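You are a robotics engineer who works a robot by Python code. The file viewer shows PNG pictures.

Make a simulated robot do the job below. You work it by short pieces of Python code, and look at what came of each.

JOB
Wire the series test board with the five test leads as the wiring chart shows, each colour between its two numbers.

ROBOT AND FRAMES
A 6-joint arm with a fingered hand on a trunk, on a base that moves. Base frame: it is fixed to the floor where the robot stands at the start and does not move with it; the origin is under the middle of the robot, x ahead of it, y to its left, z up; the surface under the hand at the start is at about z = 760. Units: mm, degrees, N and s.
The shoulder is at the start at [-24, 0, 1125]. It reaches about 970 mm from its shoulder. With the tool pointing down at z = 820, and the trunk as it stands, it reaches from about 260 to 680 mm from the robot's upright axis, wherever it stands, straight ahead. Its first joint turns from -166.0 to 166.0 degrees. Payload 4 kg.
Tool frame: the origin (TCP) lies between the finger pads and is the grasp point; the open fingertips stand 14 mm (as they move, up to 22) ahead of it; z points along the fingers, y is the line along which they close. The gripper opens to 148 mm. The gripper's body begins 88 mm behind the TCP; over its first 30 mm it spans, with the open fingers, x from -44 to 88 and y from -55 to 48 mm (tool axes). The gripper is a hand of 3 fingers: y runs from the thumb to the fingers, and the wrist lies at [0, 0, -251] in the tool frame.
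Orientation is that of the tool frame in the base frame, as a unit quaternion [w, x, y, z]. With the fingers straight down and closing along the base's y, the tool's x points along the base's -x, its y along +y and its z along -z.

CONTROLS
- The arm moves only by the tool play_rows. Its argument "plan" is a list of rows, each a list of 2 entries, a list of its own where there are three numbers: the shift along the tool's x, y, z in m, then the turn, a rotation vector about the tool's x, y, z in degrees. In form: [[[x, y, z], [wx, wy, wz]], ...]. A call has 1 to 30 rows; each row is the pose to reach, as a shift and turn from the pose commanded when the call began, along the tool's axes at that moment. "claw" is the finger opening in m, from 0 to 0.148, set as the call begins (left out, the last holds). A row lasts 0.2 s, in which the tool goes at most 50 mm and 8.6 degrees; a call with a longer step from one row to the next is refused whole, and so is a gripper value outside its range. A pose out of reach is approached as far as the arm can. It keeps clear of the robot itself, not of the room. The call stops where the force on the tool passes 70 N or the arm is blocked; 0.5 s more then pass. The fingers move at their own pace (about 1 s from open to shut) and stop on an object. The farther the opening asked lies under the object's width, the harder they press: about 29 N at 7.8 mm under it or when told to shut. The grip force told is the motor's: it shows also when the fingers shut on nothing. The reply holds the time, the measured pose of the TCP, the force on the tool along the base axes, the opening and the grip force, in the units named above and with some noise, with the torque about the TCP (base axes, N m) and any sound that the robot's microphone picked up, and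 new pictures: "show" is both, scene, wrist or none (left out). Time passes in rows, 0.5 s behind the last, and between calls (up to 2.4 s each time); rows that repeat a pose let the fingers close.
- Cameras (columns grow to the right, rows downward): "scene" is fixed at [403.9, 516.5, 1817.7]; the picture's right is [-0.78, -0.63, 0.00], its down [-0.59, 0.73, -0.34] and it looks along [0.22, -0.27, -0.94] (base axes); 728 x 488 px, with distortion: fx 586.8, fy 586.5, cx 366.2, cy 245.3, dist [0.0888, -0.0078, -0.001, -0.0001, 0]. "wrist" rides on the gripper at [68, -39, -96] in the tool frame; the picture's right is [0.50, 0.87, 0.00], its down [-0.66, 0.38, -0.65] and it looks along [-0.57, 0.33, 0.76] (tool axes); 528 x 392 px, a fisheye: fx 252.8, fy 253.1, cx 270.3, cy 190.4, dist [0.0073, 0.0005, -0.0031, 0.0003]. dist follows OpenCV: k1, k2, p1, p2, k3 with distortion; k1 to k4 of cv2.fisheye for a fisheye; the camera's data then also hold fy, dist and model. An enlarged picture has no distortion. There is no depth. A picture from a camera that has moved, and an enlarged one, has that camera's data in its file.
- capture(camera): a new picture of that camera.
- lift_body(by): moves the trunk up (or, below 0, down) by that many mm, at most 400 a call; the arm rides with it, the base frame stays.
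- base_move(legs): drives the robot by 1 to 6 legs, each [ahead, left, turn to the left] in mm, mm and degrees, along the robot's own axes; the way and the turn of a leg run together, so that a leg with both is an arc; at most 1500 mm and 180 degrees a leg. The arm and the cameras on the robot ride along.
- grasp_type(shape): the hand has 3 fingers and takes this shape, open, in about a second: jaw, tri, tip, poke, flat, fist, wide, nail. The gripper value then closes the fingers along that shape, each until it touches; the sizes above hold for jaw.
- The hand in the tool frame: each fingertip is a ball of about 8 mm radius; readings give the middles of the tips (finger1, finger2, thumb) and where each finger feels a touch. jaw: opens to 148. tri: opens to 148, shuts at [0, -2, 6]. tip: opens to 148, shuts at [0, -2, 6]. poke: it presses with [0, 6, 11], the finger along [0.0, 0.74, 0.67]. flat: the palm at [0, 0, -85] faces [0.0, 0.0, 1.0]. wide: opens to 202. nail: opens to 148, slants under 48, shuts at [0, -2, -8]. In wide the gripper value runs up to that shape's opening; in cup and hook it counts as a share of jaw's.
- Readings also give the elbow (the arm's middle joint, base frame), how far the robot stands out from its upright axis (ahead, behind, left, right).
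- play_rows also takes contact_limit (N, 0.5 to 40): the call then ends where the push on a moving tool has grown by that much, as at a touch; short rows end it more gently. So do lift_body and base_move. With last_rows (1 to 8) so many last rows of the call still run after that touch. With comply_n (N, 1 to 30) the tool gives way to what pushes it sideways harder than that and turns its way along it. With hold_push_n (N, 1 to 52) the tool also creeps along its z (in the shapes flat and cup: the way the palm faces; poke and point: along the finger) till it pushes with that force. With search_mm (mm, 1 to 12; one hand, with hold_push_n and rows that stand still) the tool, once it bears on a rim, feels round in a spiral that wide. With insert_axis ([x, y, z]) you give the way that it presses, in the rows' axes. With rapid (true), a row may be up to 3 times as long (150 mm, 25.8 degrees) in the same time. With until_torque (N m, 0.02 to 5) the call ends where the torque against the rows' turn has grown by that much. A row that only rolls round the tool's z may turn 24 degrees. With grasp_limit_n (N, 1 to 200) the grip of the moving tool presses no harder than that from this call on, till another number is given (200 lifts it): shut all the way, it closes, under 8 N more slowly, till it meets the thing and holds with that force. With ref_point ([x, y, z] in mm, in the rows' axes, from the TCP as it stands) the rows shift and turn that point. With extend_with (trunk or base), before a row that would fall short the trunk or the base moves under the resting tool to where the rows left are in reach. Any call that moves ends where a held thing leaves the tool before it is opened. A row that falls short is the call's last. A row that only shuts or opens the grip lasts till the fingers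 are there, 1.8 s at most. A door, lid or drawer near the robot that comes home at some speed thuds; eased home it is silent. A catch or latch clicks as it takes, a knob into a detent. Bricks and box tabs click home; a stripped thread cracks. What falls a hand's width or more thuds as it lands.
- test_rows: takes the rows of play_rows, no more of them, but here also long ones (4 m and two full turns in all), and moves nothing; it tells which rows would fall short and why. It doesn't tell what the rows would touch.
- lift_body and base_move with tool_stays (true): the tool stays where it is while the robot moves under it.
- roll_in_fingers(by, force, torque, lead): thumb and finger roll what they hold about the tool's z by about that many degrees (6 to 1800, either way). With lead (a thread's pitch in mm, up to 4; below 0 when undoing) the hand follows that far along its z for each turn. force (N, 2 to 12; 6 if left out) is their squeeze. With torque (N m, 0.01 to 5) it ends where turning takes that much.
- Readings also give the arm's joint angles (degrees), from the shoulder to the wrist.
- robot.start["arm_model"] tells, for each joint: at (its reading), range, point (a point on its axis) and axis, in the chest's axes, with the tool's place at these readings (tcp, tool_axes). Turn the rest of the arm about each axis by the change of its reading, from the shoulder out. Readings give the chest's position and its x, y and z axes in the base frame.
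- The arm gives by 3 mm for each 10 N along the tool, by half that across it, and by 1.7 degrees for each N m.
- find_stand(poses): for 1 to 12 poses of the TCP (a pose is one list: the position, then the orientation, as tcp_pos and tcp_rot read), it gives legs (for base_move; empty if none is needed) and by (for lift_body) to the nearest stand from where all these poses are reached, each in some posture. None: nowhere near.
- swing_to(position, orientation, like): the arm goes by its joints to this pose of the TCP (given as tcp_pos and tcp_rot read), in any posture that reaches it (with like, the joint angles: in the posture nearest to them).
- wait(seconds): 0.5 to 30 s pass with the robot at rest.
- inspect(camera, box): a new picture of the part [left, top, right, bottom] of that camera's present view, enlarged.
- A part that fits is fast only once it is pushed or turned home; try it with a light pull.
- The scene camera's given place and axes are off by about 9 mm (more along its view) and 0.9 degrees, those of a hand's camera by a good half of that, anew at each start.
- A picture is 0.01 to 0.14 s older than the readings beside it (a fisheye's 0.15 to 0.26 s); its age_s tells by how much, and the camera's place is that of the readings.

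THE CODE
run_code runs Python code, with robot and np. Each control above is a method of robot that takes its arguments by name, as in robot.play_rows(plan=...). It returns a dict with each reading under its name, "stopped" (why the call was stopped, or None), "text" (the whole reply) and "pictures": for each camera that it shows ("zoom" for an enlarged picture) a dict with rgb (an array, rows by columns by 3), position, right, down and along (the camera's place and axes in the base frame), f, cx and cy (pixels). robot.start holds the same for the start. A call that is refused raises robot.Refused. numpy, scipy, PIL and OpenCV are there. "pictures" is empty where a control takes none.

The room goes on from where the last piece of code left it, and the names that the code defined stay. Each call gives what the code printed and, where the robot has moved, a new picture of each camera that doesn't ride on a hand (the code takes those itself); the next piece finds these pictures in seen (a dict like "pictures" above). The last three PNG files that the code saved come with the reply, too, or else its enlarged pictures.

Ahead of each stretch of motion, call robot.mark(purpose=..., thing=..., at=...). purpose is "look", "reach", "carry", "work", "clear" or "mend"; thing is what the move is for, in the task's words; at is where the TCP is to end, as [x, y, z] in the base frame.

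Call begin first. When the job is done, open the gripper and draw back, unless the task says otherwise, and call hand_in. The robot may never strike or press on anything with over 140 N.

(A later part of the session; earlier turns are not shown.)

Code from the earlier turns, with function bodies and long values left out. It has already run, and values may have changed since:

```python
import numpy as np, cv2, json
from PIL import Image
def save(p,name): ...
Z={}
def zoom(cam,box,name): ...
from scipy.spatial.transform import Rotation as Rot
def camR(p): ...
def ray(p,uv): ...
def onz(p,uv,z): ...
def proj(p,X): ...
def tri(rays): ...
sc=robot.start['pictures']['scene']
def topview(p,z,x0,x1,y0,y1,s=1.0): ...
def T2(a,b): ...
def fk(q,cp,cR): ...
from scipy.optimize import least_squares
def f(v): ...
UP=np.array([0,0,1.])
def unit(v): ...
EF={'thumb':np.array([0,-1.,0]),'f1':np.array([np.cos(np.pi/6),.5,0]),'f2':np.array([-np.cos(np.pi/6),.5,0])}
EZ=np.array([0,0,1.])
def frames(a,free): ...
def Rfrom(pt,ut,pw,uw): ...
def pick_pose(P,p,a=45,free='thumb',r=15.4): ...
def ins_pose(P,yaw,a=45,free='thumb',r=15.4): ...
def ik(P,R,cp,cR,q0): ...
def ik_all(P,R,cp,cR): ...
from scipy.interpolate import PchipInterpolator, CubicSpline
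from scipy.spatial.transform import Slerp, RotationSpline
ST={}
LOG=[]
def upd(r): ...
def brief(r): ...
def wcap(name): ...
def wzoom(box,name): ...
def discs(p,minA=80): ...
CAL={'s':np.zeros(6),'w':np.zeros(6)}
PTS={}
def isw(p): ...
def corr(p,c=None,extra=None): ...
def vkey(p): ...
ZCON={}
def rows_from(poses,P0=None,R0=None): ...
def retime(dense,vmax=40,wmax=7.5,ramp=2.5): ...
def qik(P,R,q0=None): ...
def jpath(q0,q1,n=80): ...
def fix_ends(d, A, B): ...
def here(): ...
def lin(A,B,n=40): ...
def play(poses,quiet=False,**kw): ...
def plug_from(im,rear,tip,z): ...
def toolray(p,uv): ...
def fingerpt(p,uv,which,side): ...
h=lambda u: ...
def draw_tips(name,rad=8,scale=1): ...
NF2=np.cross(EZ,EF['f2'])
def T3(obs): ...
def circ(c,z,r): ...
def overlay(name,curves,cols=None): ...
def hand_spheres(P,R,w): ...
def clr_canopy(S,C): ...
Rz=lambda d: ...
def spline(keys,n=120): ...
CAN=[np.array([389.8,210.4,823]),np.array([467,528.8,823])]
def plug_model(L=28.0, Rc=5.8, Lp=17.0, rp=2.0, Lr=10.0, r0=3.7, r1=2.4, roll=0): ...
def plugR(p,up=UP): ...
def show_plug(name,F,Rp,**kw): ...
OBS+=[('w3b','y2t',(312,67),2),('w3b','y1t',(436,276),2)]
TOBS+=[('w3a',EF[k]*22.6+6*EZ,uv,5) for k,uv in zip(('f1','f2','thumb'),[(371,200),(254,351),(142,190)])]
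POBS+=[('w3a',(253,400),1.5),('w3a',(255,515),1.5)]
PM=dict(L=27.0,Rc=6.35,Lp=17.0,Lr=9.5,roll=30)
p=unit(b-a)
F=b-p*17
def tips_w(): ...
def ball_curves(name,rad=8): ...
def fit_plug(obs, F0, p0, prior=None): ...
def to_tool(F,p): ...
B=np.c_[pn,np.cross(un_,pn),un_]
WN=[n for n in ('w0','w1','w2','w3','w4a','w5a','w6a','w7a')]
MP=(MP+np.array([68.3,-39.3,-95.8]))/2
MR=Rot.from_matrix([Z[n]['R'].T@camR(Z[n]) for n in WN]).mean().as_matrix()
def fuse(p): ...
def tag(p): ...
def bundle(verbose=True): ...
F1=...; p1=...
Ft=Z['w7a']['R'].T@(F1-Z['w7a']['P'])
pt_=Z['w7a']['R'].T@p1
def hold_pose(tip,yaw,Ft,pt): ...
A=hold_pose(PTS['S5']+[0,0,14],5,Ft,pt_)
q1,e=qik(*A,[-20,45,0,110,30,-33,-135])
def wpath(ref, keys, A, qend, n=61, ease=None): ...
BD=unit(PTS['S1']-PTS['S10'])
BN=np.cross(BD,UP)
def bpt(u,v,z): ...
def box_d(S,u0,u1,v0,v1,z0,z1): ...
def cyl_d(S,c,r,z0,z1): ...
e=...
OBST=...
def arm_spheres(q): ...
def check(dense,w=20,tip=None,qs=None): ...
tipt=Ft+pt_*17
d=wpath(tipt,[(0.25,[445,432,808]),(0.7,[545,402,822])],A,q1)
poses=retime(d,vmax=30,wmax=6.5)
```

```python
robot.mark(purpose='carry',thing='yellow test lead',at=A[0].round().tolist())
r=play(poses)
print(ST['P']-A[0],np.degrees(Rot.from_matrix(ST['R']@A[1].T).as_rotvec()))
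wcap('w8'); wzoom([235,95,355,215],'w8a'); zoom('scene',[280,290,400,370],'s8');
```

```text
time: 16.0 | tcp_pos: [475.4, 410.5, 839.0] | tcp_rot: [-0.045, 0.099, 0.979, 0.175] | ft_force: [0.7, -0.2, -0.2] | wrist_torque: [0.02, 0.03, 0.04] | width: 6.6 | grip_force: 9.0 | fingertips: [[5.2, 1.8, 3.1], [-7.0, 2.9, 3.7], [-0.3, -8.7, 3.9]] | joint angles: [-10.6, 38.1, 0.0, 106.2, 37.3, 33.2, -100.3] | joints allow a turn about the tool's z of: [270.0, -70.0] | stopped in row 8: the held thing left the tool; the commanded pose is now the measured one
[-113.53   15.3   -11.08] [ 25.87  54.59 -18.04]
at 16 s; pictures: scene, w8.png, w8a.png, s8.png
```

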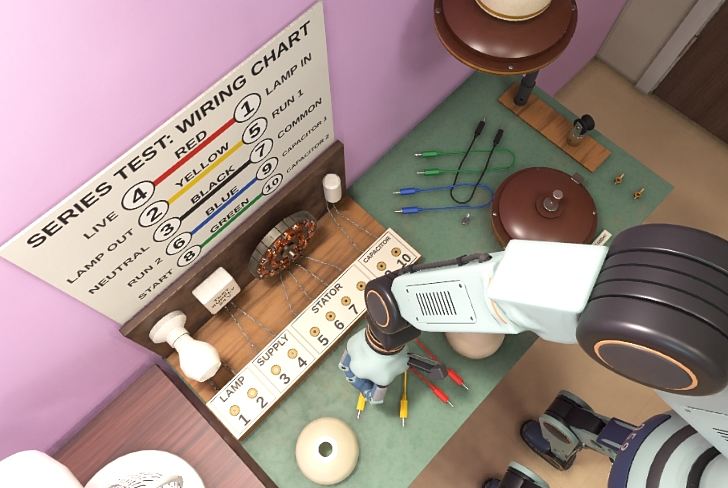

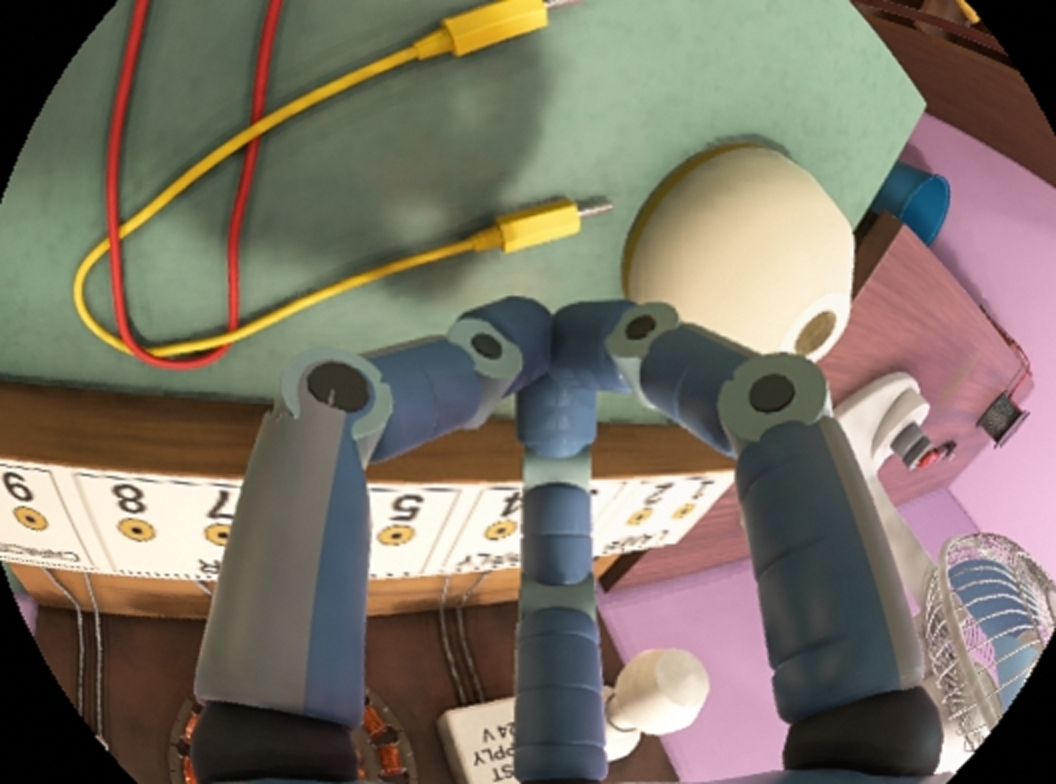

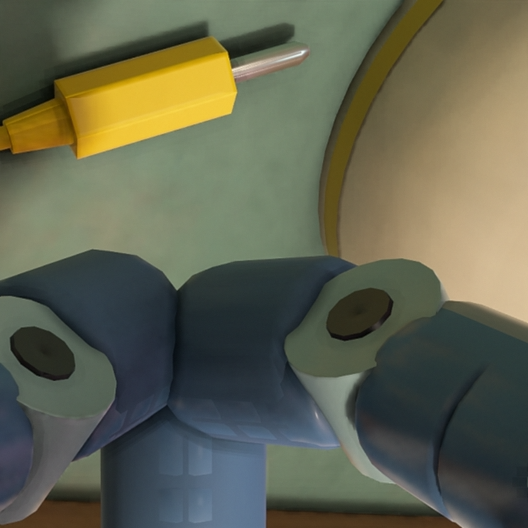

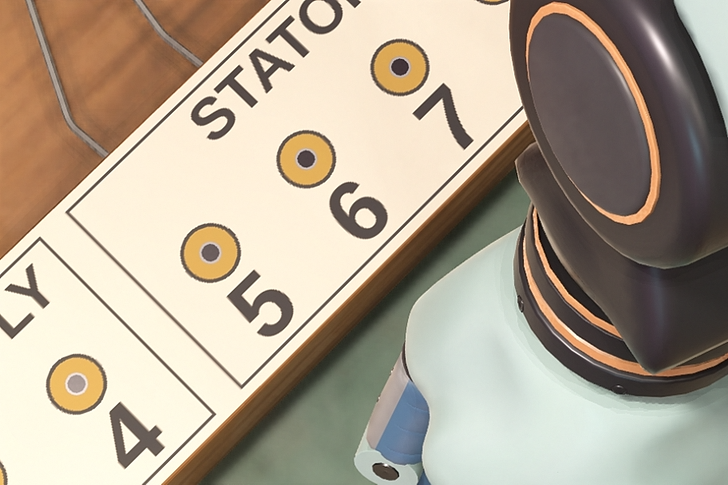

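```python
wzoom([220,70,320,150],'w8b'); wzoom([0,240,90,290],'w8c'); wzoom([180,240,270,290],'w8d'); wzoom([300,235,365,280],'w8e')
for n,ids in (('w8c',None),('w8d',None),('w8e',None)):
    for d_ in discs(Z[n]):
        X=onz(corr(Z[n]),d_[:2],798); k=min(range(1,11),key=lambda k:np.linalg.norm(PTS['S%d'%k]-X)); print(n,k,X-PTS['S%d'%k]); OBS.append((n,'S%d'%k,d_[:2],1.0))
bundle(False)
zoom('scene',[335,380,415,435],'s8b'); save(Z['w8b'],'w8b.png');
```

```text
w8c 5 [ 3.32 -0.53 -0.08]
w8c 8 [ 2.98 -1.71 -0.1 ]
w8c 9 [ 2.64 -2.07 -0.08]
w8d 4 [ 4.01  0.31 -0.12]
w8d 5 [ 3.73 -0.36 -0.08]
w8e 1 [ 4.71  2.5  -0.09]
w8e 2 [ 4.48  1.78 -0.09]
rms 0.46 max 1.9
scene [ 9.74  3.44 16.77  0.44  0.21  0.35] [4.9  2.96 1.62 0.16 0.26 0.14]
wrist [-3.3  -1.83  4.69 -0.1  -0.39  0.1 ] [0.39 0.87 1.08 0.11 0.08 0.13]
S1 [619.38 572.66 799.54] [1.03 1.06 1.16]
S10 [579.57 189.75 799.52] [0.9  0.71 1.16]
S5 [600.78 393.07 799.53] [0.88 0.8  1.16]
b1t [665.4   86.04 765.02] [1.23 0.89 1.34]
y1t [419.17 443.95 765.29] [0.9  0.95 1.21]
at 16 s; pictures: w8e.png, s8b.png, w8b.png
```

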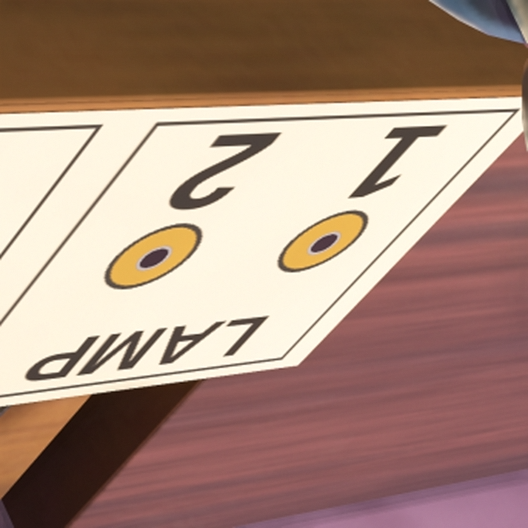

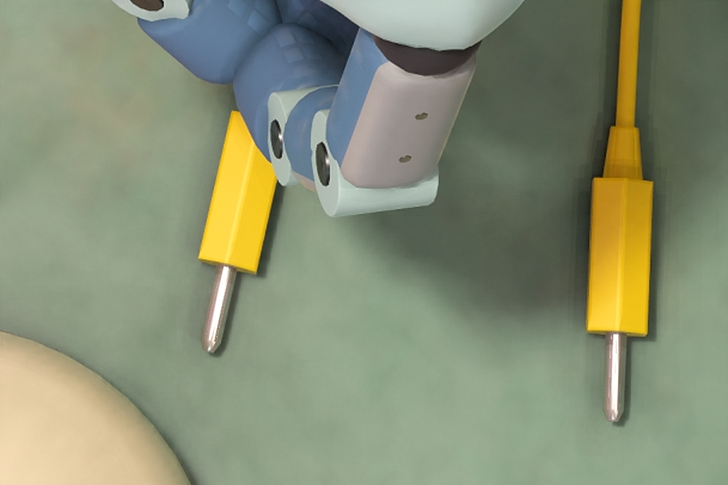

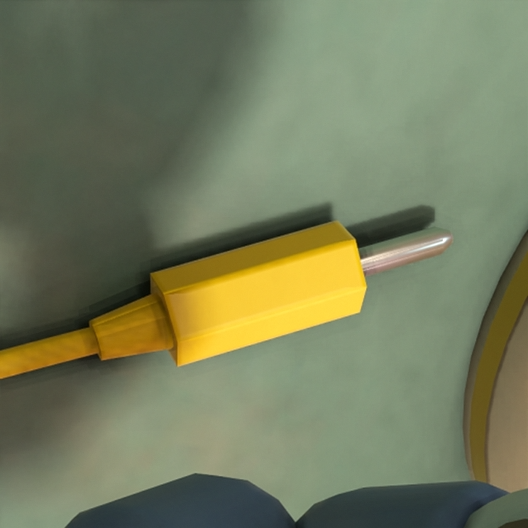

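```python
ZT=765.2
flat=lambda F,p:[(F[2]-ZT)/0.5,p[2]/0.01]
F,p=fit_plug([('w8b',16.7,(452,238)),('w8b',-36.5,(96,339)),('w8b',None,(365,262)),('s8b',16.7,(210,352)),('s8b',0,(227,266))],np.array([440,455,765.]),unit([-.5,.8,0]),flat); p[2]=0;p=unit(p)
print(F,p)
TILT=50; RP=14.2
def grasp_pose(F,p,back=19.0,tilt=TILT,free='f1'):
    Pp=F-p*back; Pp[2]=769.3; return pick_pose(Pp,p,tilt,free,RP)
G,RG=grasp_pose(F,p)
A=(G+[0,0,14],RG)
d=spline([here(),(G+[0,0,40],Slerp([0,1],Rot.from_matrix([ST['R'],RG]))(0.8).as_matrix()),A]); check(d,24); check([(G,RG)]*2,18)
poses=retime(d,vmax=30); print(len(poses),robot.test_rows(plan=rows_from(poses))['text'])
robot.mark(purpose='mend',thing='yellow test lead',at=G.round().tolist())
r=play(poses,claw=0.020)
wzoom([220,110,340,230],'w9a'); print(ST['P']-A[0],Z['w9a']['P']-A[0])
Image.fromarray(overlay('w9a',[F+c@plugR(p).T for c in plug_model(**PM)]+ball_curves('w9a'),[(255,0,255)])).save('fit.png')
```

```text
res [-0.7 -1.2  2.8 -0.6  1.1 -1.8 -1.3 -0.8 -2.5  2.2 -1.1] sd [0.21 0.23 0.38] [0.6  0.56]
[462.05 443.62 765.92] [-0.44  0.9   0.  ]
clear: {'table': (14.1, 1.0), 'strip': (14.1, 1.0), 'base': (22.6, 1.0), 'can2': (30.8, 1.0)}
clear: {'table': (1.2, 0.0), 'strip': (12.1, 0.0), 'base': (16.3, 0.0), 'can2': (28.7, 0.0)}
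8 every row is in reach
fingertips at the last pose, as now bent (base frame): [[466.0, 432.0, 795.0], [475.0, 430.0, 787.0], [462.0, 424.0, 787.0]]
time: 18.1 | tcp_pos: [468.1, 426.9, 792.9] | tcp_rot: [-0.288, 0.268, 0.866, 0.307] | ft_force: [0.2, 0.8, -0.1] | wrist_torque: [-0.02, 0.03, 0.01] | width: 20.6 | grip_force: 0.0 | fingertips: [[15.7, 9.0, 5.5], [-14.7, 9.4, 5.6], [0.2, -18.4, 6.3]] | joint angles: [-2.4, 58.2, 0.0, 87.2, 50.8, 64.0, -91.9] | joints allow a turn about the tool's z of: [260.0, -80.0]
[-2.25  0.41  0.3 ] [-1.93  0.89 -0.36]
at 18 s; pictures: scene, w9a.png, fit.png
```

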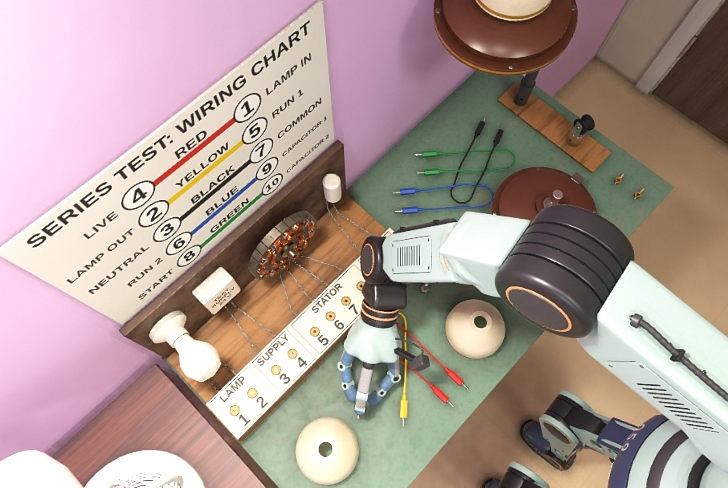

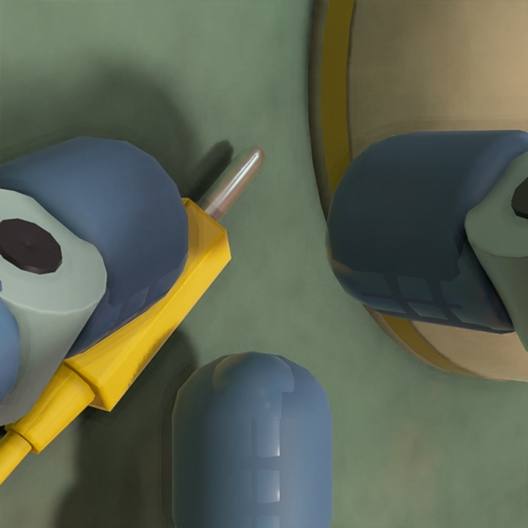

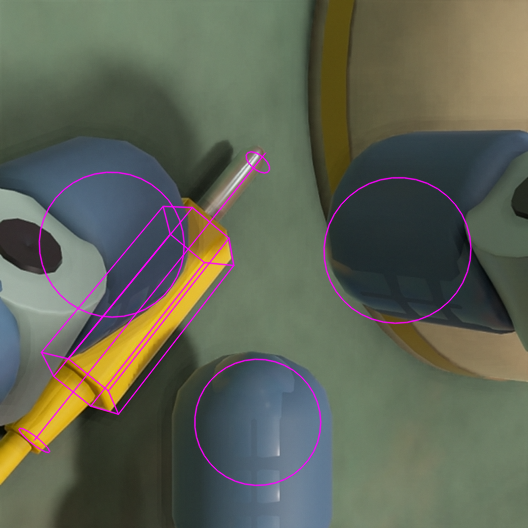

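```python
ims=[]
for roll in (0,15,30,45):
    pm=dict(PM); pm['roll']=roll
    cur=[F+c@plugR(p).T for c in plug_model(**pm)]
    ims.append(np.vstack([overlay('w8b',cur,[(255,0,255)])[170:420,60:460],overlay('w9a',cur,[(255,0,255)])[130:480,0:400],overlay('s8b',cur,[(255,0,255)])[80:380,50:450]]))
Image.fromarray(np.hstack(ims)).save('fit.png')
```

```text
at 18 s; pictures: fit.png
```

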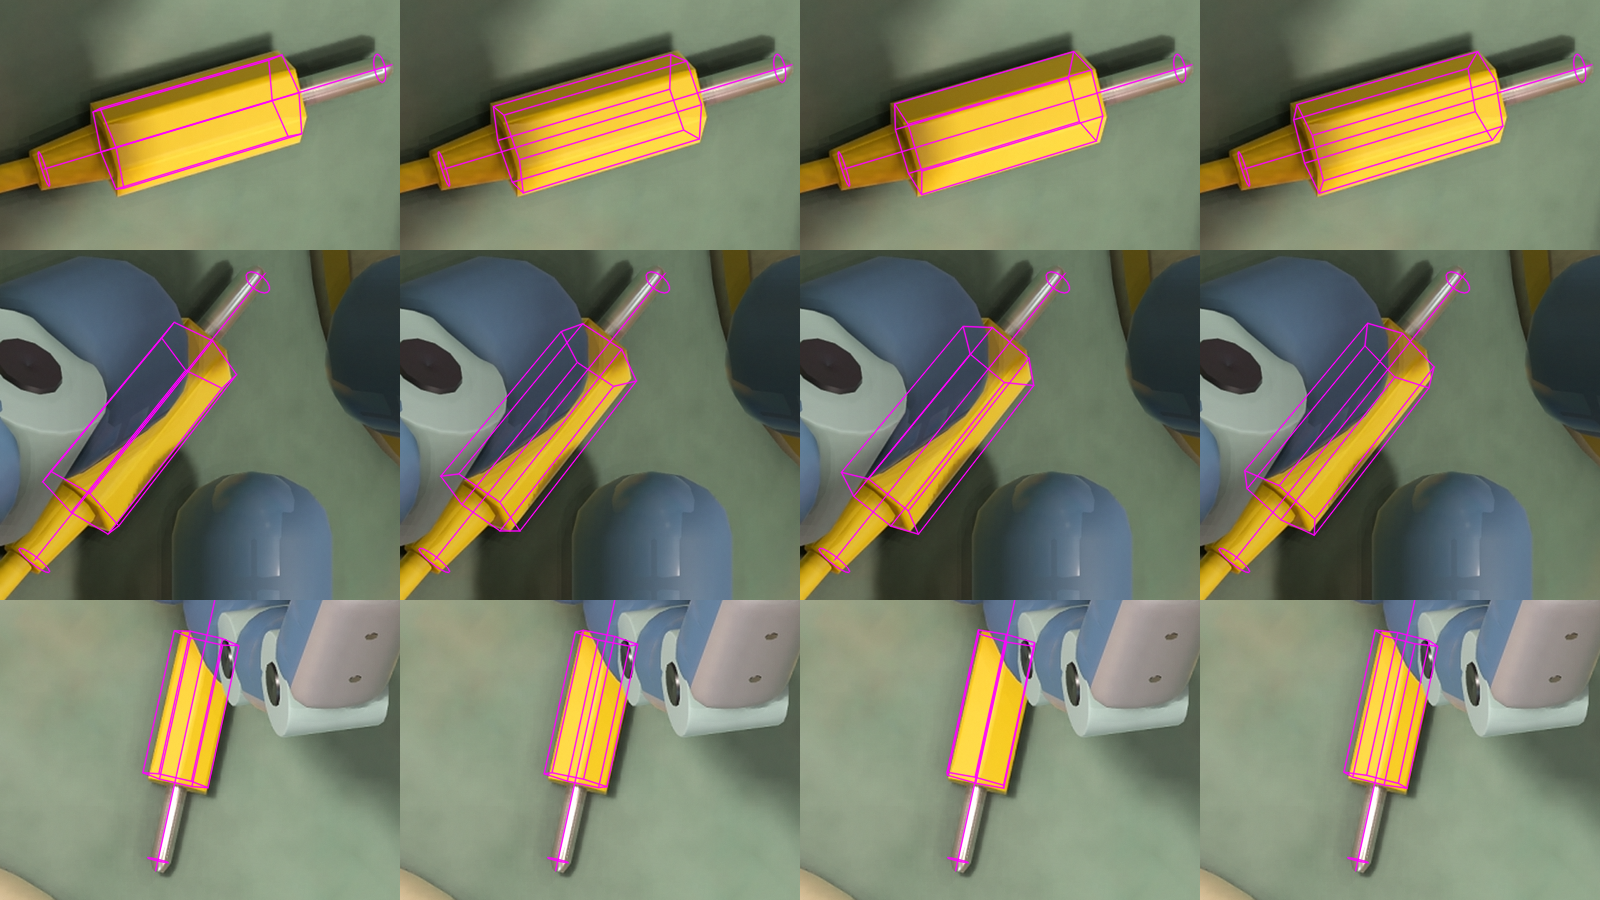

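```python
F,p=fit_plug([('w9a',16.7,(262,149)),('w9a',-36.5,(23,440)),('w9a',None,(216,213))],F,p,flat); p[2]=0;p=unit(p); print(F,p)
G,RG=grasp_pose(F,p)
ST['P']=Z['w9a']['P'].copy(); ST['R']=Z['w9a']['R'].copy()
poses=[(G+[0,0,dz],RG) for dz in (10,6,4,3,2,1,0,-1,-2,-3)]
robot.mark(purpose='mend',thing='yellow test lead',at=G.round().tolist())
r=play(poses,contact_limit=3); print(ST['P']-G); print(tips_w())
down=(ST['R'].T@-UP).tolist()
r=play([here()]*6,claw=0.0,grasp_limit_n=7,hold_push_n=3,insert_axis=down); print(ST['P']-G); print(tips_w())
wzoom([220,110,340,230],'w10a'); zoom('scene',[335,380,395,425],'s10');
```

```text
res [-0.2  2.3  1.4 -0.7  1.4 -0.  -0. ] sd [0.25 0.38 0.46] [0.6  0.54]
[461.91 443.13 765.73] [-0.43  0.9   0.  ]
time: 20.5 | tcp_pos: [470.2, 425.5, 779.6] | tcp_rot: [-0.288, 0.269, 0.864, 0.313] | ft_force: [-0.5, -0.6, 2.2] | wrist_torque: [0.0, 0.0, 0.02] | width: 19.6 | grip_force: 0.0 | fingertips: [[15.7, 9.0, 5.5], [-14.7, 9.4, 5.6], [0.3, -17.1, 6.7]] | touch: [-, -, [-5.2, -18.5, 15.8]] | joint angles: [-1.9, 60.1, 0.0, 86.0, 51.6, 64.0, -93.1] | joints allow a turn about the tool's z of: [260.0, -80.0] | stopped in row 9: the force on the tool changed by as much as was asked; the commanded pose now lies on the row's line, as far along as the tool got
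[ 0.15 -0.42  1.  ]
[[463.37 439.73 790.02]
 [484.55 431.41 769.86]
 [456.75 418.97 768.92]]
time: 23.4 | tcp_pos: [470.3, 425.9, 777.6] | tcp_rot: [-0.288, 0.269, 0.864, 0.314] | ft_force: [0.1, 0.3, 2.2] | mean force: [-0.2, 0.59, 2.88] | wrist_torque: [0.0, -0.01, -0.03] | width: 8.4 | grip_force: 7.0 | fingertips: [[3.6, 2.1, 2.5], [-9.7, 7.0, 5.2], [-0.2, -11.9, 5.3]] | touch: [-, [-6.7, 2.3, 6.1], [-3.4, -8.7, 7.0]] | joint angles: [-1.9, 60.4, 0.0, 85.9, 51.7, 64.0, -93.3] | joints allow a turn about the tool's z of: [260.0, -80.0]
[ 0.25 -0.02 -1.  ]
[[468.35 430.05 779.22]
 [479.8  431.38 770.54]
 [461.02 421.71 769.48]]
at 23 s; pictures: scene, w10a.png, s10.png
```

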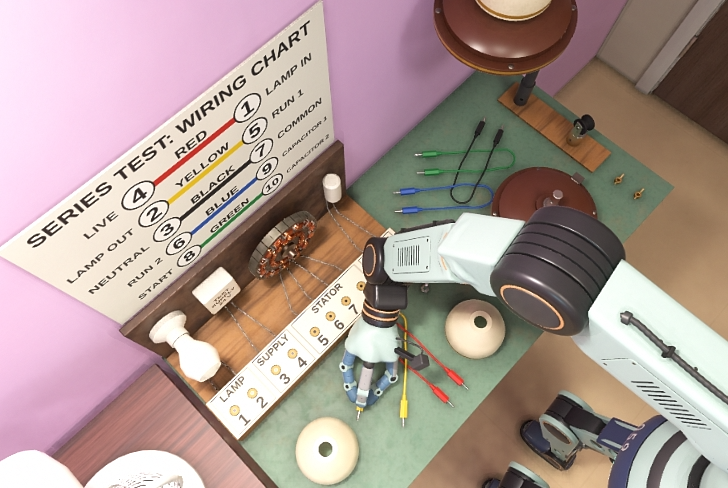

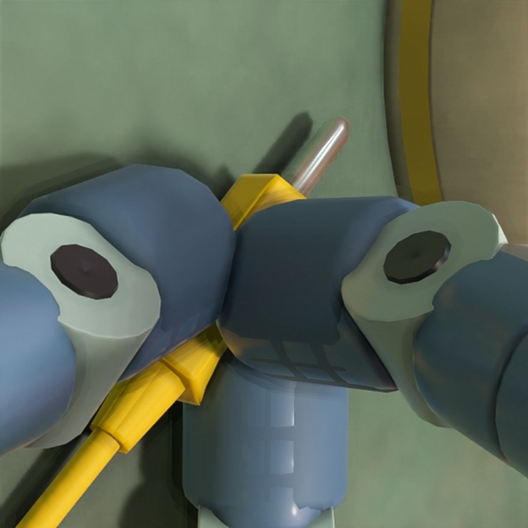

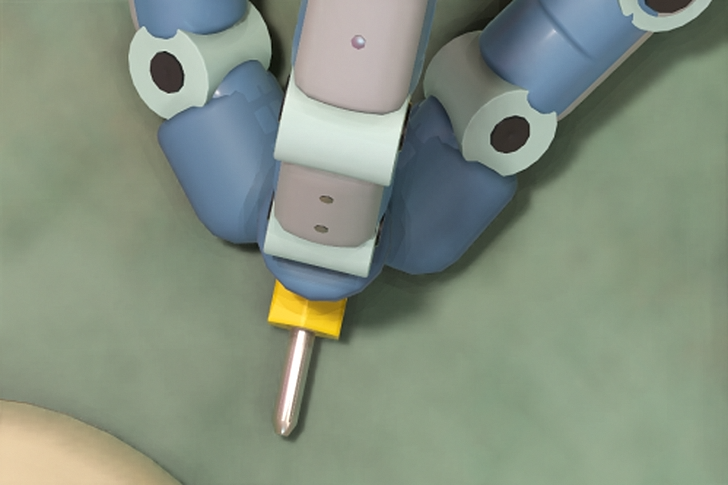

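```python
pn,un_=frames(TILT,'f1'); B=np.c_[pn,np.cross(un_,pn),un_]
def gripinfo():
    r=ST['r']; print('tips',(np.array(r['fingertips'])@B).round(1).tolist(),'touch',[None if t is None else (np.array(t)@B).round(1).tolist() for t in r.get('touch',[])])
gripinfo()
P0,R0=here()
robot.mark(purpose='carry',thing='yellow test lead',at=(P0+[0,0,20]).round().tolist())
r=play([(P0+[0,0,dz],R0) for dz in (3,8,14,20)]); gripinfo()
wzoom([220,110,340,230],'w11a'); zoom('scene',[335,380,395,425],'s11');
```

```text
tips [[4.6, -0.0, 1.6], [0.8, -10.9, -7.1], [0.1, 10.2, -8.1]] touch [None, [1.7, -5.3, -7.5], [0.7, 5.8, -10.1]]
time: 24.7 | tcp_pos: [469.9, 426.6, 795.1] | tcp_rot: [-0.288, 0.269, 0.864, 0.313] | ft_force: [0.8, 0.7, -0.2] | wrist_torque: [0.0, 0.01, 0.02] | width: 8.8 | grip_force: 3.2 | fingertips: [[3.7, 2.8, 2.9], [-10.8, 6.4, 4.9], [-0.6, -10.2, 5.4]] | touch: [-, [-8.3, 1.9, 9.2], [-3.0, -6.8, 6.0]] | joint angles: [-2.0, 57.8, 0.0, 87.6, 51.4, 64.4, -92.5] | joints allow a turn about the tool's z of: [260.0, -80.0]
tips [[5.2, -0.6, 1.7], [-0.2, -10.9, -7.9], [0.5, 8.5, -7.8]] touch [None, [3.0, -5.8, -10.7], [0.7, 4.4, -8.5]]
at 25 s; pictures: scene, w11a.png, s11.png
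```

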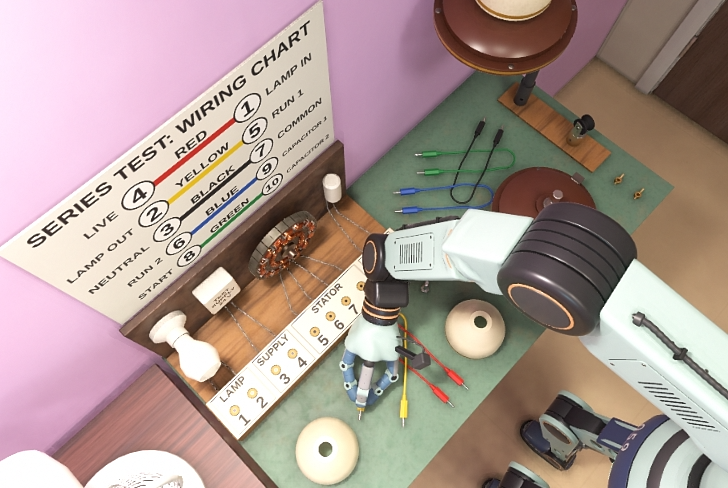

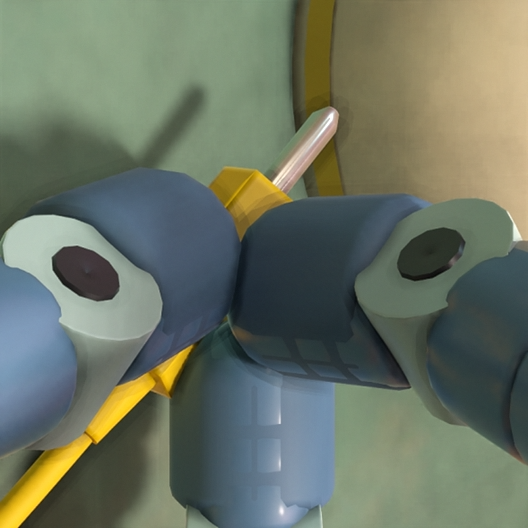

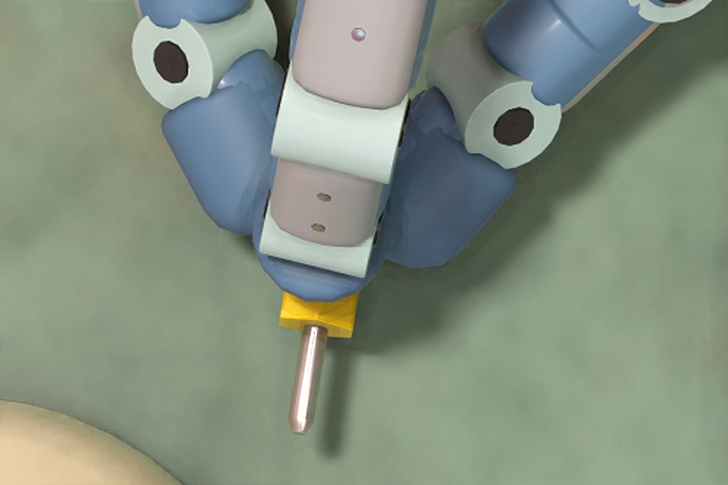

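```python
F1,p1=fit_plug([('w11a',16.7,(335,108)),('w11a',-36.5,(83,433)),('w11a',None,(280,187)),('s11',16.7,(297,433)),('s11',0,(316,327))],F+[0,0,18],p)
Ft=Z['w11a']['R'].T@(F1-Z['w11a']['P']); pt_=Z['w11a']['R'].T@p1; print(Ft@B,pt_@B)
A=hold_pose(PTS['S5']+[0,0,12],5,Ft,pt_)
q1,e=qik(*A,[-20,45,0,110,30,-33,-135]); print(q1,e)
tipt=Ft+pt_*17; T0=ST['P']+ST['R']@tipt
d=wpath(tipt,[(0.25,T0+[18,-10,22]),(0.7,[552,408,820])],A,q1); check(d,tip=tipt,qs=ST['qs'])
poses=retime(d,vmax=30,wmax=7); t_=robot.test_rows(plan=rows_from(poses))['text']; print(len(poses),t_)
assert 'every row' in t_
robot.mark(purpose='carry',thing='yellow test lead',at=A[0].round().tolist())
r=play(poses); gripinfo()
print(ST['P']-A[0],np.degrees(Rot.from_matrix(ST['R']@A[1].T).as_rotvec()))
wcap('w12'); wzoom([235,95,355,215],'w12a'); zoom('scene',[280,300,370,360],'s12');
```

```text
res [ 1.   0.6  1.8 -2.   1.8  0.3 -1.1 -1.7 -2.6] sd [0.26 0.3  0.54] [1.5  2.26]
[ 20.99   1.48 -14.  ] [0.98 0.1  0.15]
[ -19.78   41.85    0.    119.25   20.62  -38.69 -120.92] 3.7835463951307165e-13
clear: {'table': (17.3, 0.0), 'strip': (11.5, 1.0), 'base': (25.1, 0.0), 'can2': (17.7, 0.0)}
19 every row is in reach
fingertips at the last pose, as now bent (base frame): [[584.0, 393.0, 844.0], [592.0, 402.0, 851.0], [592.0, 382.0, 849.0]]
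time: 26.3 | tcp_pos: [480.7, 423.5, 825.4] | tcp_rot: [-0.143, 0.192, 0.939, 0.247] | ft_force: [0.3, -0.1, 0.2] | wrist_torque: [0.04, -0.01, 0.03] | width: 0.0 | grip_force: 3.1 | fingertips: [[4.7, 2.9, 6.6], [-7.4, 3.7, 8.2], [-0.1, -8.8, 6.9]] | joint angles: [-6.9, 45.3, 0.0, 98.3, 45.8, 46.4, -97.4] | joints allow a turn about the tool's z of: [270.0, -70.0] | stopped in row 6: the held thing left the tool; the commanded pose is now the measured one
tips [[8.6, -0.2, -0.0], [3.4, -6.9, -8.8], [2.4, 7.6, -7.9]] touch []
[-103.01   30.82  -21.76] [ 41.27  70.23 -35.34]
at 26 s; pictures: scene, w12.png, w12a.png, s12.png
```

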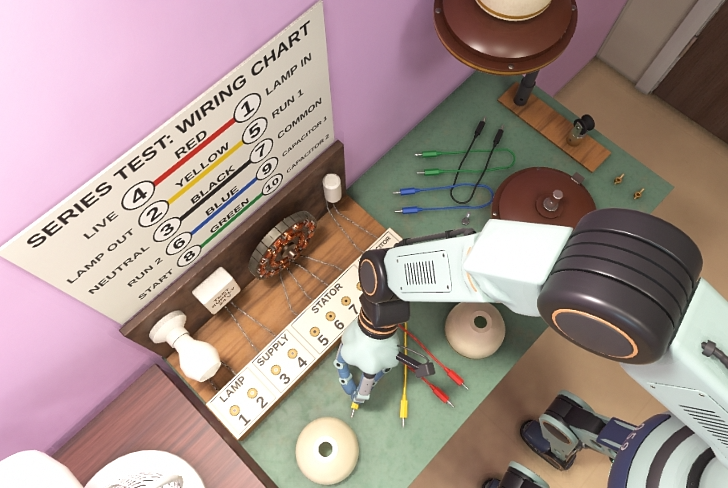

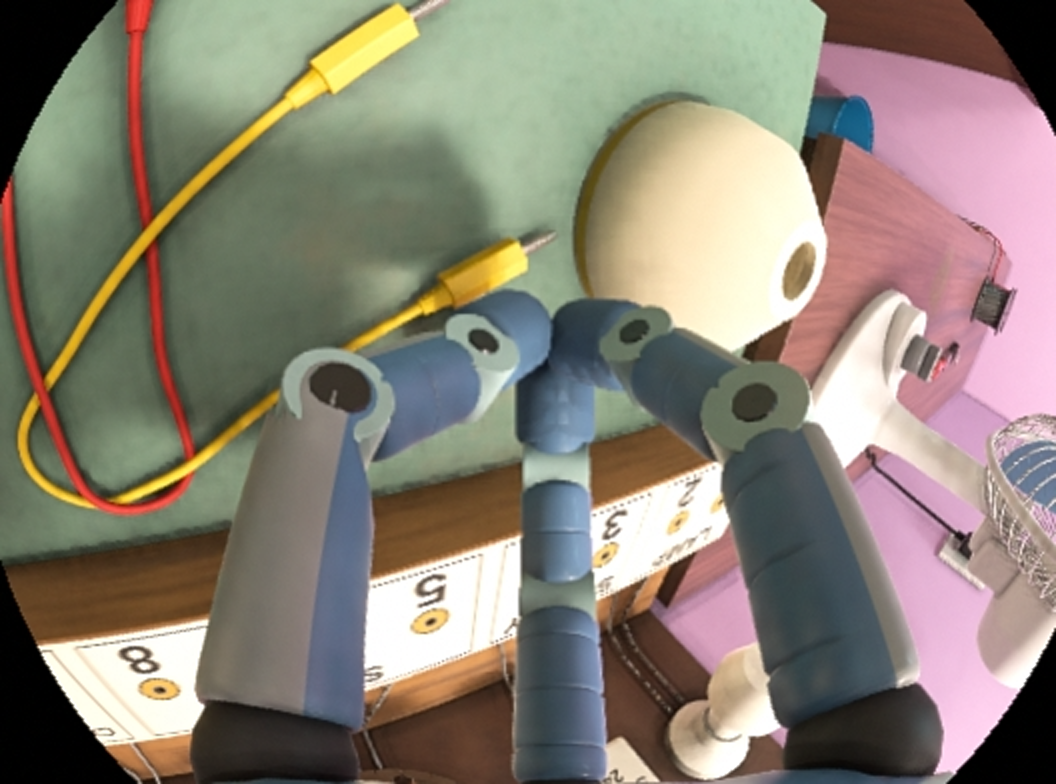

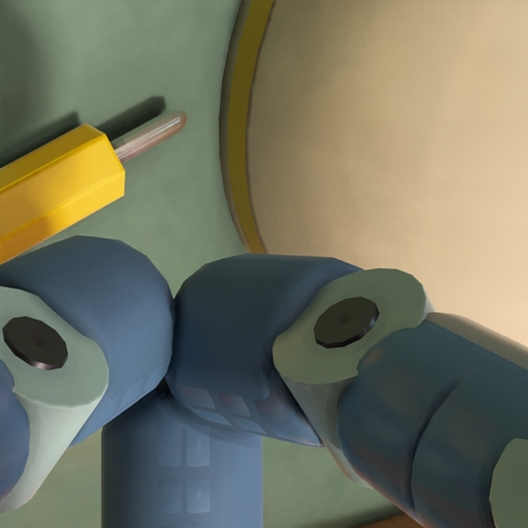

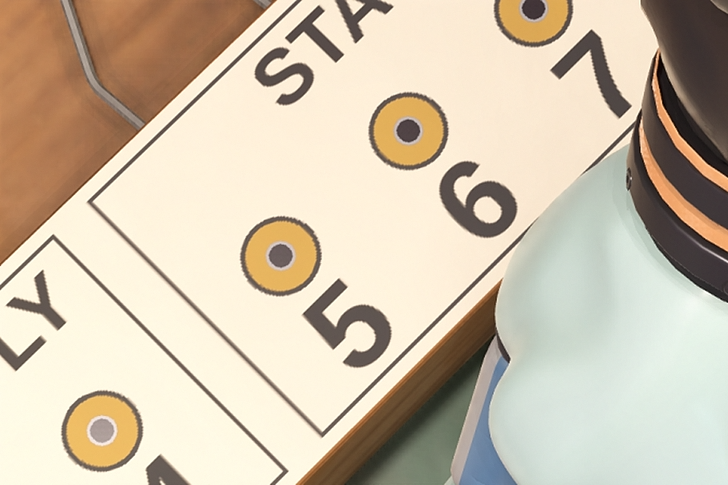

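```python
def open_spheres(P,R):
    out=[]
    for k,e in EF.items():
        for r_ in np.linspace(10,82,8): out.append(np.r_[P+R@(e*r_+EZ*12),11])
        out.append(np.r_[P+R@(e*66-EZ*48),12])
    return np.array(out)
def check_open(P,R):
    S=open_spheres(P,R); ds={k:f(S).min() for k,f in OBST.items()}; ds['can1']=clr_canopy(S,CAN[0]); ds['can2']=clr_canopy(S,CAN[1]); print({k:round(float(v),1) for k,v in ds.items() if v<35})
check_open(*here())
wzoom([200,90,300,170],'w12b'); zoom('scene',[330,375,420,435],'s12b');
```

```text
{'table': 12.3, 'strip': -1.7, 'base': 17.6, 'can2': 34.1}
at 26 s; pictures: w12b.png, s12b.png
```

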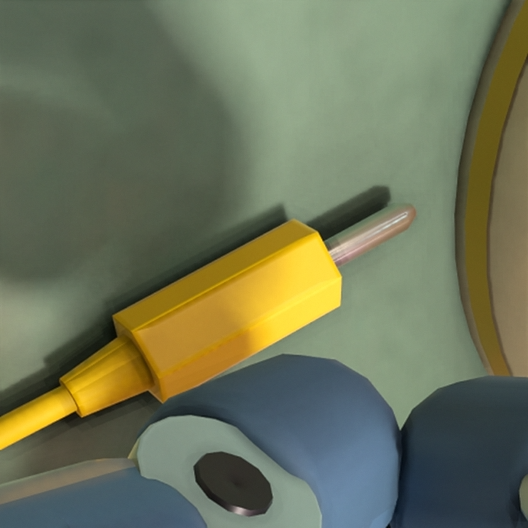

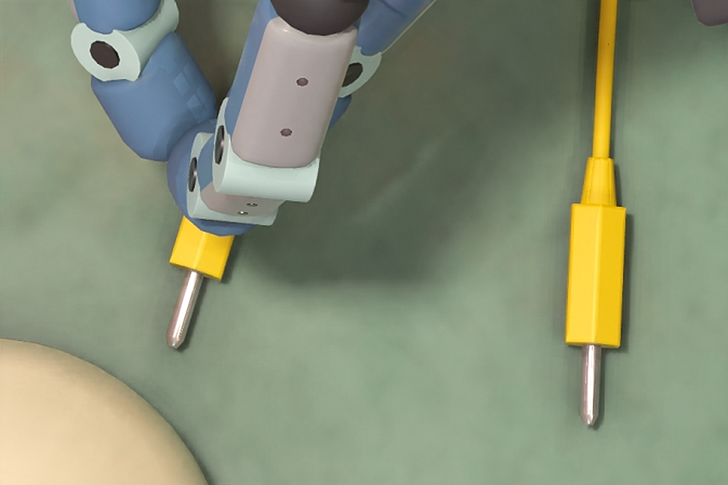

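```python
F,p=fit_plug([('w12b',16.7,(414,211)),('w12b',-36.5,(70,396)),('w12b',None,(336,255)),('s12b',16.7,(173,349)),('s12b',0,(196,273))],np.array([465,450,765.]),unit([-.3,.9,0]),flat); p[2]=0;p=unit(p); print(F,p)
A=(ST['P']+[-5,0,20],ST['R']); check_open(*A)
robot.mark(purpose='mend',thing='yellow test lead',at=A[0].round().tolist())
play(retime(lin(here(),A)),claw=0.03,grasp_limit_n=200,quiet=True)
r=upd(robot.grasp_type(shape='nail')); brief(r)
r=play([here()]*2,claw=0.020)
wcap('w13'); wzoom([180,110,380,260],'w13a'); zoom('scene',[320,335,440,425],'s13');
```

```text
res [-0.2 -0.1  3.  -1.2  1.3 -0.9 -2.2 -0.4 -3.3  0.6 -0.3] sd [0.21 0.24 0.39] [0.56 0.55]
[470.9  447.01 765.32] [-0.36  0.93  0.  ]
{'table': 32.3, 'strip': 18.7}
time: 28.1 | tcp_pos: [475.3, 425.4, 844.7] | tcp_rot: [-0.143, 0.192, 0.939, 0.247] | ft_force: [-0.3, -0.6, 0.1] | wrist_torque: [0.0, 0.03, -0.02] | width: 138.4 | grip_force: 0.0 | fingertips: [[70.4, 40.2, 7.6], [-70.0, 40.2, 6.9], [0.0, -79.7, 6.0]] | joint angles: [-7.0, 42.5, 0.0, 100.1, 45.1, 47.2, -96.3]
time: 31.4 | tcp_pos: [475.3, 425.4, 844.7] | tcp_rot: [-0.143, 0.192, 0.939, 0.247] | ft_force: [-0.7, -0.4, 0.7] | mean force: [0.03, -0.01, 0.03] | wrist_torque: [-0.03, -0.04, 0.0] | width: 19.7 | grip_force: 0.0 | fingertips: [[15.2, 8.6, -9.8], [-15.0, 9.2, -7.6], [0.3, -18.1, -7.7]] | joint angles: [-7.0, 42.5, 0.0, 100.1, 45.1, 47.1, -96.3] | joints allow a turn about the tool's z of: [270.0, -70.0]
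at 31 s; pictures: scene, w13.png, w13a.png, s13.png
```

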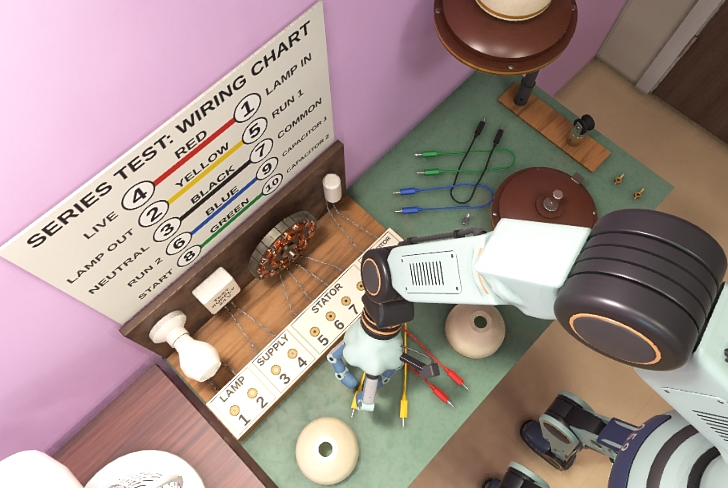

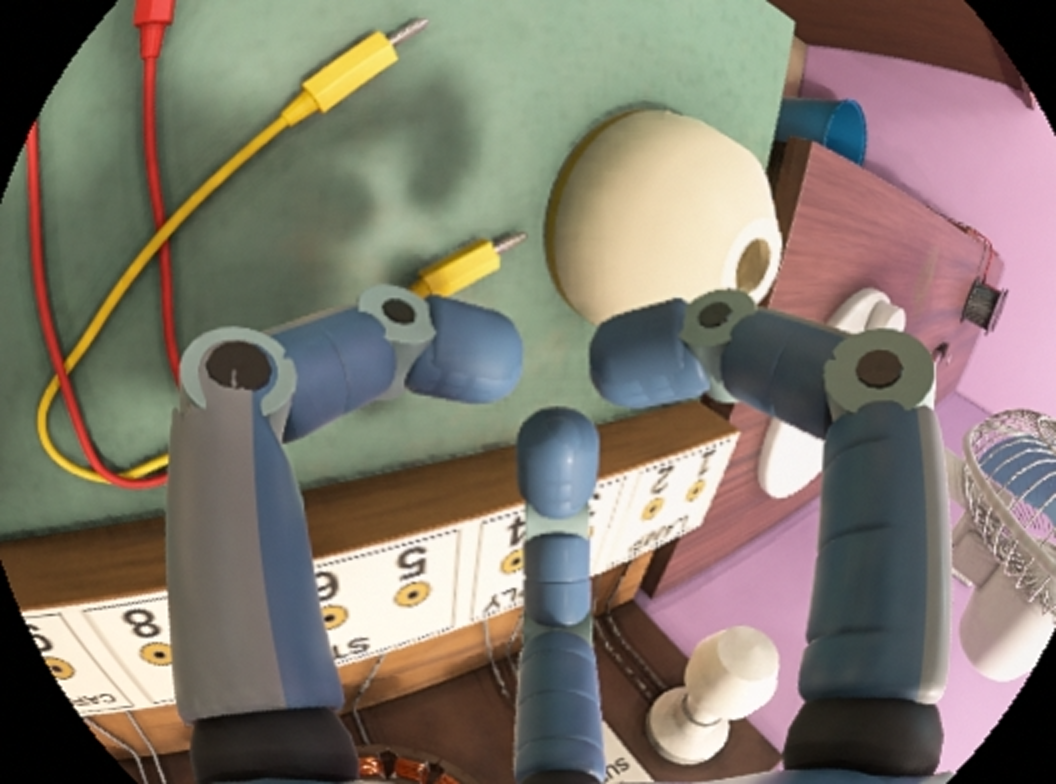

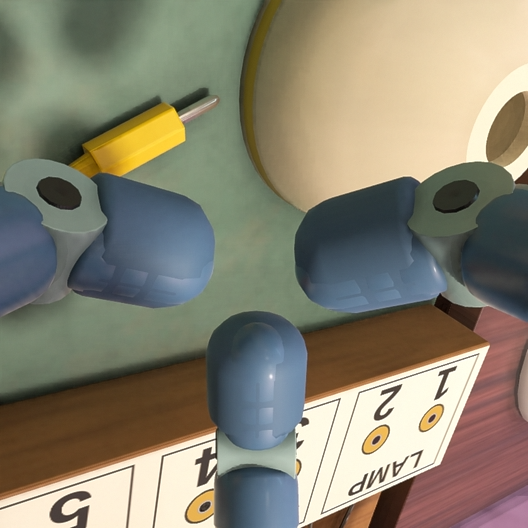

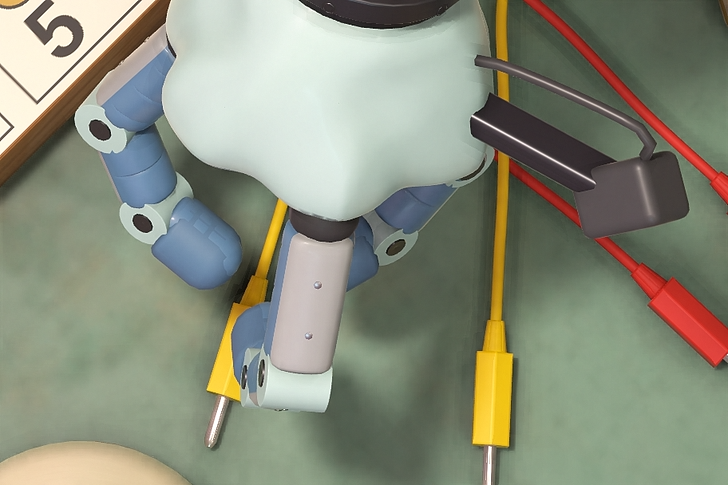

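```python
print('thumb',fingerpt(Z['w13'],h((239,364)),'thumb',9),fingerpt(Z['w13a'],(59,193),'thumb',8.5))
print('f1',fingerpt(Z['w13'],h((879,368)),'f1',9),fingerpt(Z['w13a'],(456,196),'f1',8.5))
print('jaw26 thumb',fingerpt(Z['w2'],h((265,368)),'thumb',9),fingerpt(Z['w2a'],(92,206),'thumb',8.5))
print('jaw26 f1',fingerpt(Z['w2'],h((824,378)),'f1',9),fingerpt(Z['w2a'],(426,185),'f1',8.5))
print('jaw13',fingerpt(Z['w5a'],(56,254),'thumb',8.5),fingerpt(Z['w5a'],(505,211),'f1',8.5))
print('7N',fingerpt(Z['w10a'],(84,271),'thumb',8.5),fingerpt(Z['w10a'],(417,257),'f1',8.5))
wzoom([195,135,275,215],'w13b'); wzoom([285,135,365,215],'w13c'); zoom('scene',[338,360,378,392],'s13b')
Image.fromarray(np.hstack([overlay('w13b',ball_curves('w13b'),[(255,0,255)]),overlay('w13c',ball_curves('w13c'),[(255,0,255)])])).save('fit.png')
Image.fromarray(overlay('s13b',ball_curves('s13b'),[(255,0,255)])).save('fit2.png')
```

```text
thumb [ 59.36 -41.01] [ 39.71 -13.31]
f1 [ 58.53 -41.61] [ 38.78 -13.73]
jaw26 thumb [ 55.59 -39.69] [ 34.53 -12.97]
jaw26 f1 [ 50.14 -38.98] [35.5  -8.07]
jaw13 [ 26.61 -11.13] [31.32 -7.76]
7N [ 23.7 -11.8] [22.32 -8.76]
at 31 s; pictures: s13b.png, fit.png, fit2.png
```

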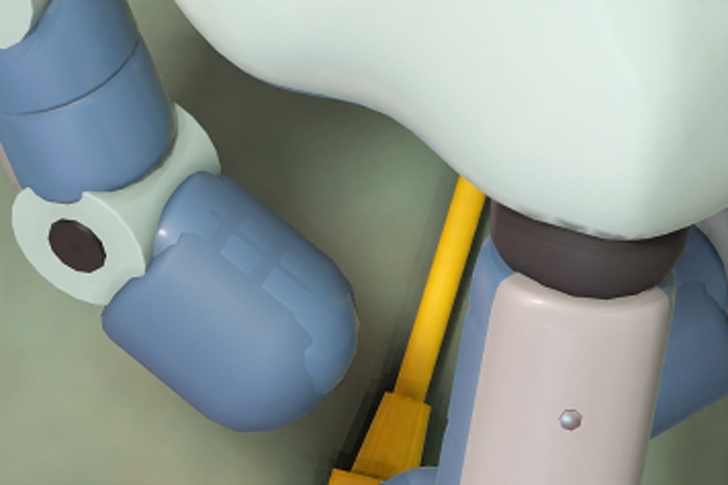

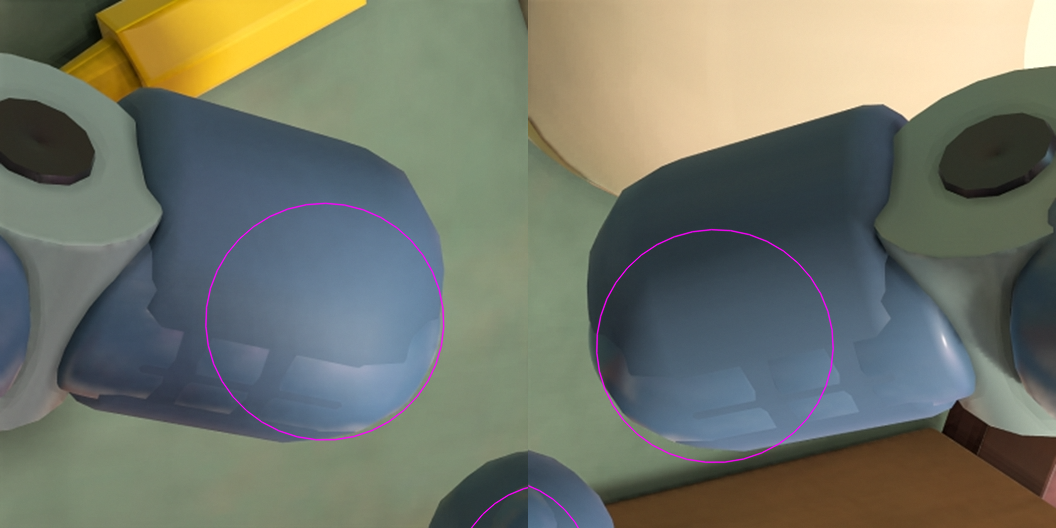

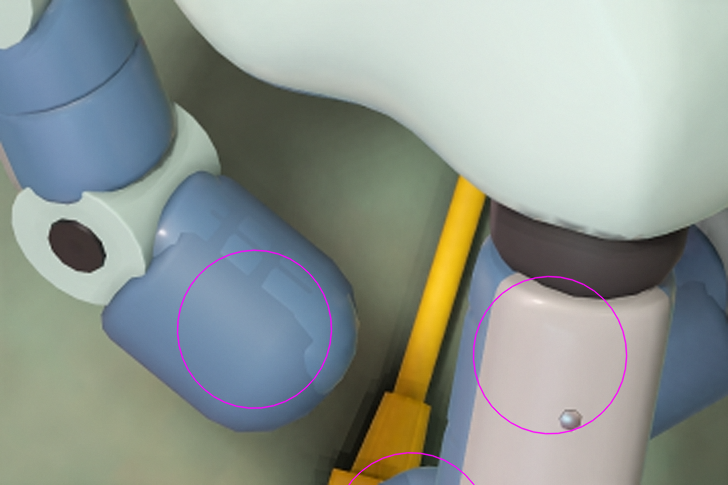

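```python
SHAPE='nail'
def hand_spheres(P,R,w):
    rt=w/2+8; out=[]
    for k,e in EF.items():
        if SHAPE=='nail': ch=[(rt+1,-6.5,9.5),(rt+21.5,-13.5,10.5),(59+(rt-18)*.4,-41,11.5),(37,-100,11)]
        else: ch=[(rt,6,8.5),(rt+4,-1,10),(rt+14,-11,9),(53+(rt-21)*.4,-40,11.5),(37,-100,11)]
        for (r0,z0,a0),(r1,z1,a1) in zip(ch[:-1],ch[1:]):
            for t in np.linspace(0,1,8): out.append(np.r_[P+R@(e*(r0+(r1-r0)*t)+EZ*(z0+(z1-z0)*t)),a0+(a1-a0)*t])
    for z in (-125,-150): out.append(np.r_[P+R@np.array([0,0,z]),48])
    out.append(np.r_[P+R@np.array([74,-43,-106]),20]); out.append(np.r_[P+R@np.array([50,-28,-120]),15])
    for z in (-190,-220): out.append(np.r_[P+R@np.array([0,0,z]),40])
    out.append(np.r_[P+R@np.array([0,0,-251]),60])
    return np.array(out)
def nail_pose(F,p,back=21.0,tilt=30,free='f1',r=12.5,zc=769.5):
    pt,ut=frames(tilt,free); R=Rfrom(pt,ut,unit(p),UP); Pp=F-p*back; Pp[2]=zc
    return Pp-R@(-r/2*EF[free]-8*EZ),R
TILT=30; pn,un_=frames(TILT,'f1'); B=np.c_[pn,np.cross(un_,pn),un_]
G,RG=nail_pose(F,p,back=22); print(G,ST['P'])
A=(G+[0,0,14],RG)
d=lin(here(),A); check(d,26); check([(G,RG)]*2,26)
robot.mark(purpose='mend',thing='yellow test lead',at=G.round().tolist())
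r=play(retime(d,vmax=25),claw=0.026)
wzoom([220,110,340,230],'w14a'); print(ST['P']-A[0],Z['w14a']['P']-A[0])
Image.fromarray(overlay('w14a',[F+c@plugR(p).T for c in plug_model(**PM)]+ball_curves('w14a'),[(255,0,255)])).save('fit.png')
```

```text
[475.42 435.27 765.7 ] [475.3 425.4 844.7]
clear: {'table': (11.8, 1.0), 'strip': (7.8, 1.0), 'base': (17.8, 1.0), 'can2': (14.2, 1.0)}
clear: {'table': (-2.2, 0.0), 'strip': (7.7, 0.0), 'base': (9.3, 0.0), 'can2': (7.3, 0.0)}
time: 33.1 | tcp_pos: [475.4, 434.7, 781.3] | tcp_rot: [-0.168, 0.322, 0.91, 0.198] | ft_force: [0.8, -0.1, 0.2] | wrist_torque: [0.0, -0.01, 0.02] | width: 25.8 | grip_force: 0.0 | fingertips: [[17.8, 10.1, -7.3], [-18.5, 11.4, -8.4], [0.2, -21.7, -8.5]] | joint angles: [-9.2, 50.3, 0.0, 96.4, 45.0, 41.9, -80.2] | joints allow a turn about the tool's z of: [250.0, -90.0]
[-0.02 -0.57  1.6 ] [-0.07 -0.34  1.37]
at 33 s; pictures: scene, w14a.png, fit.png
```

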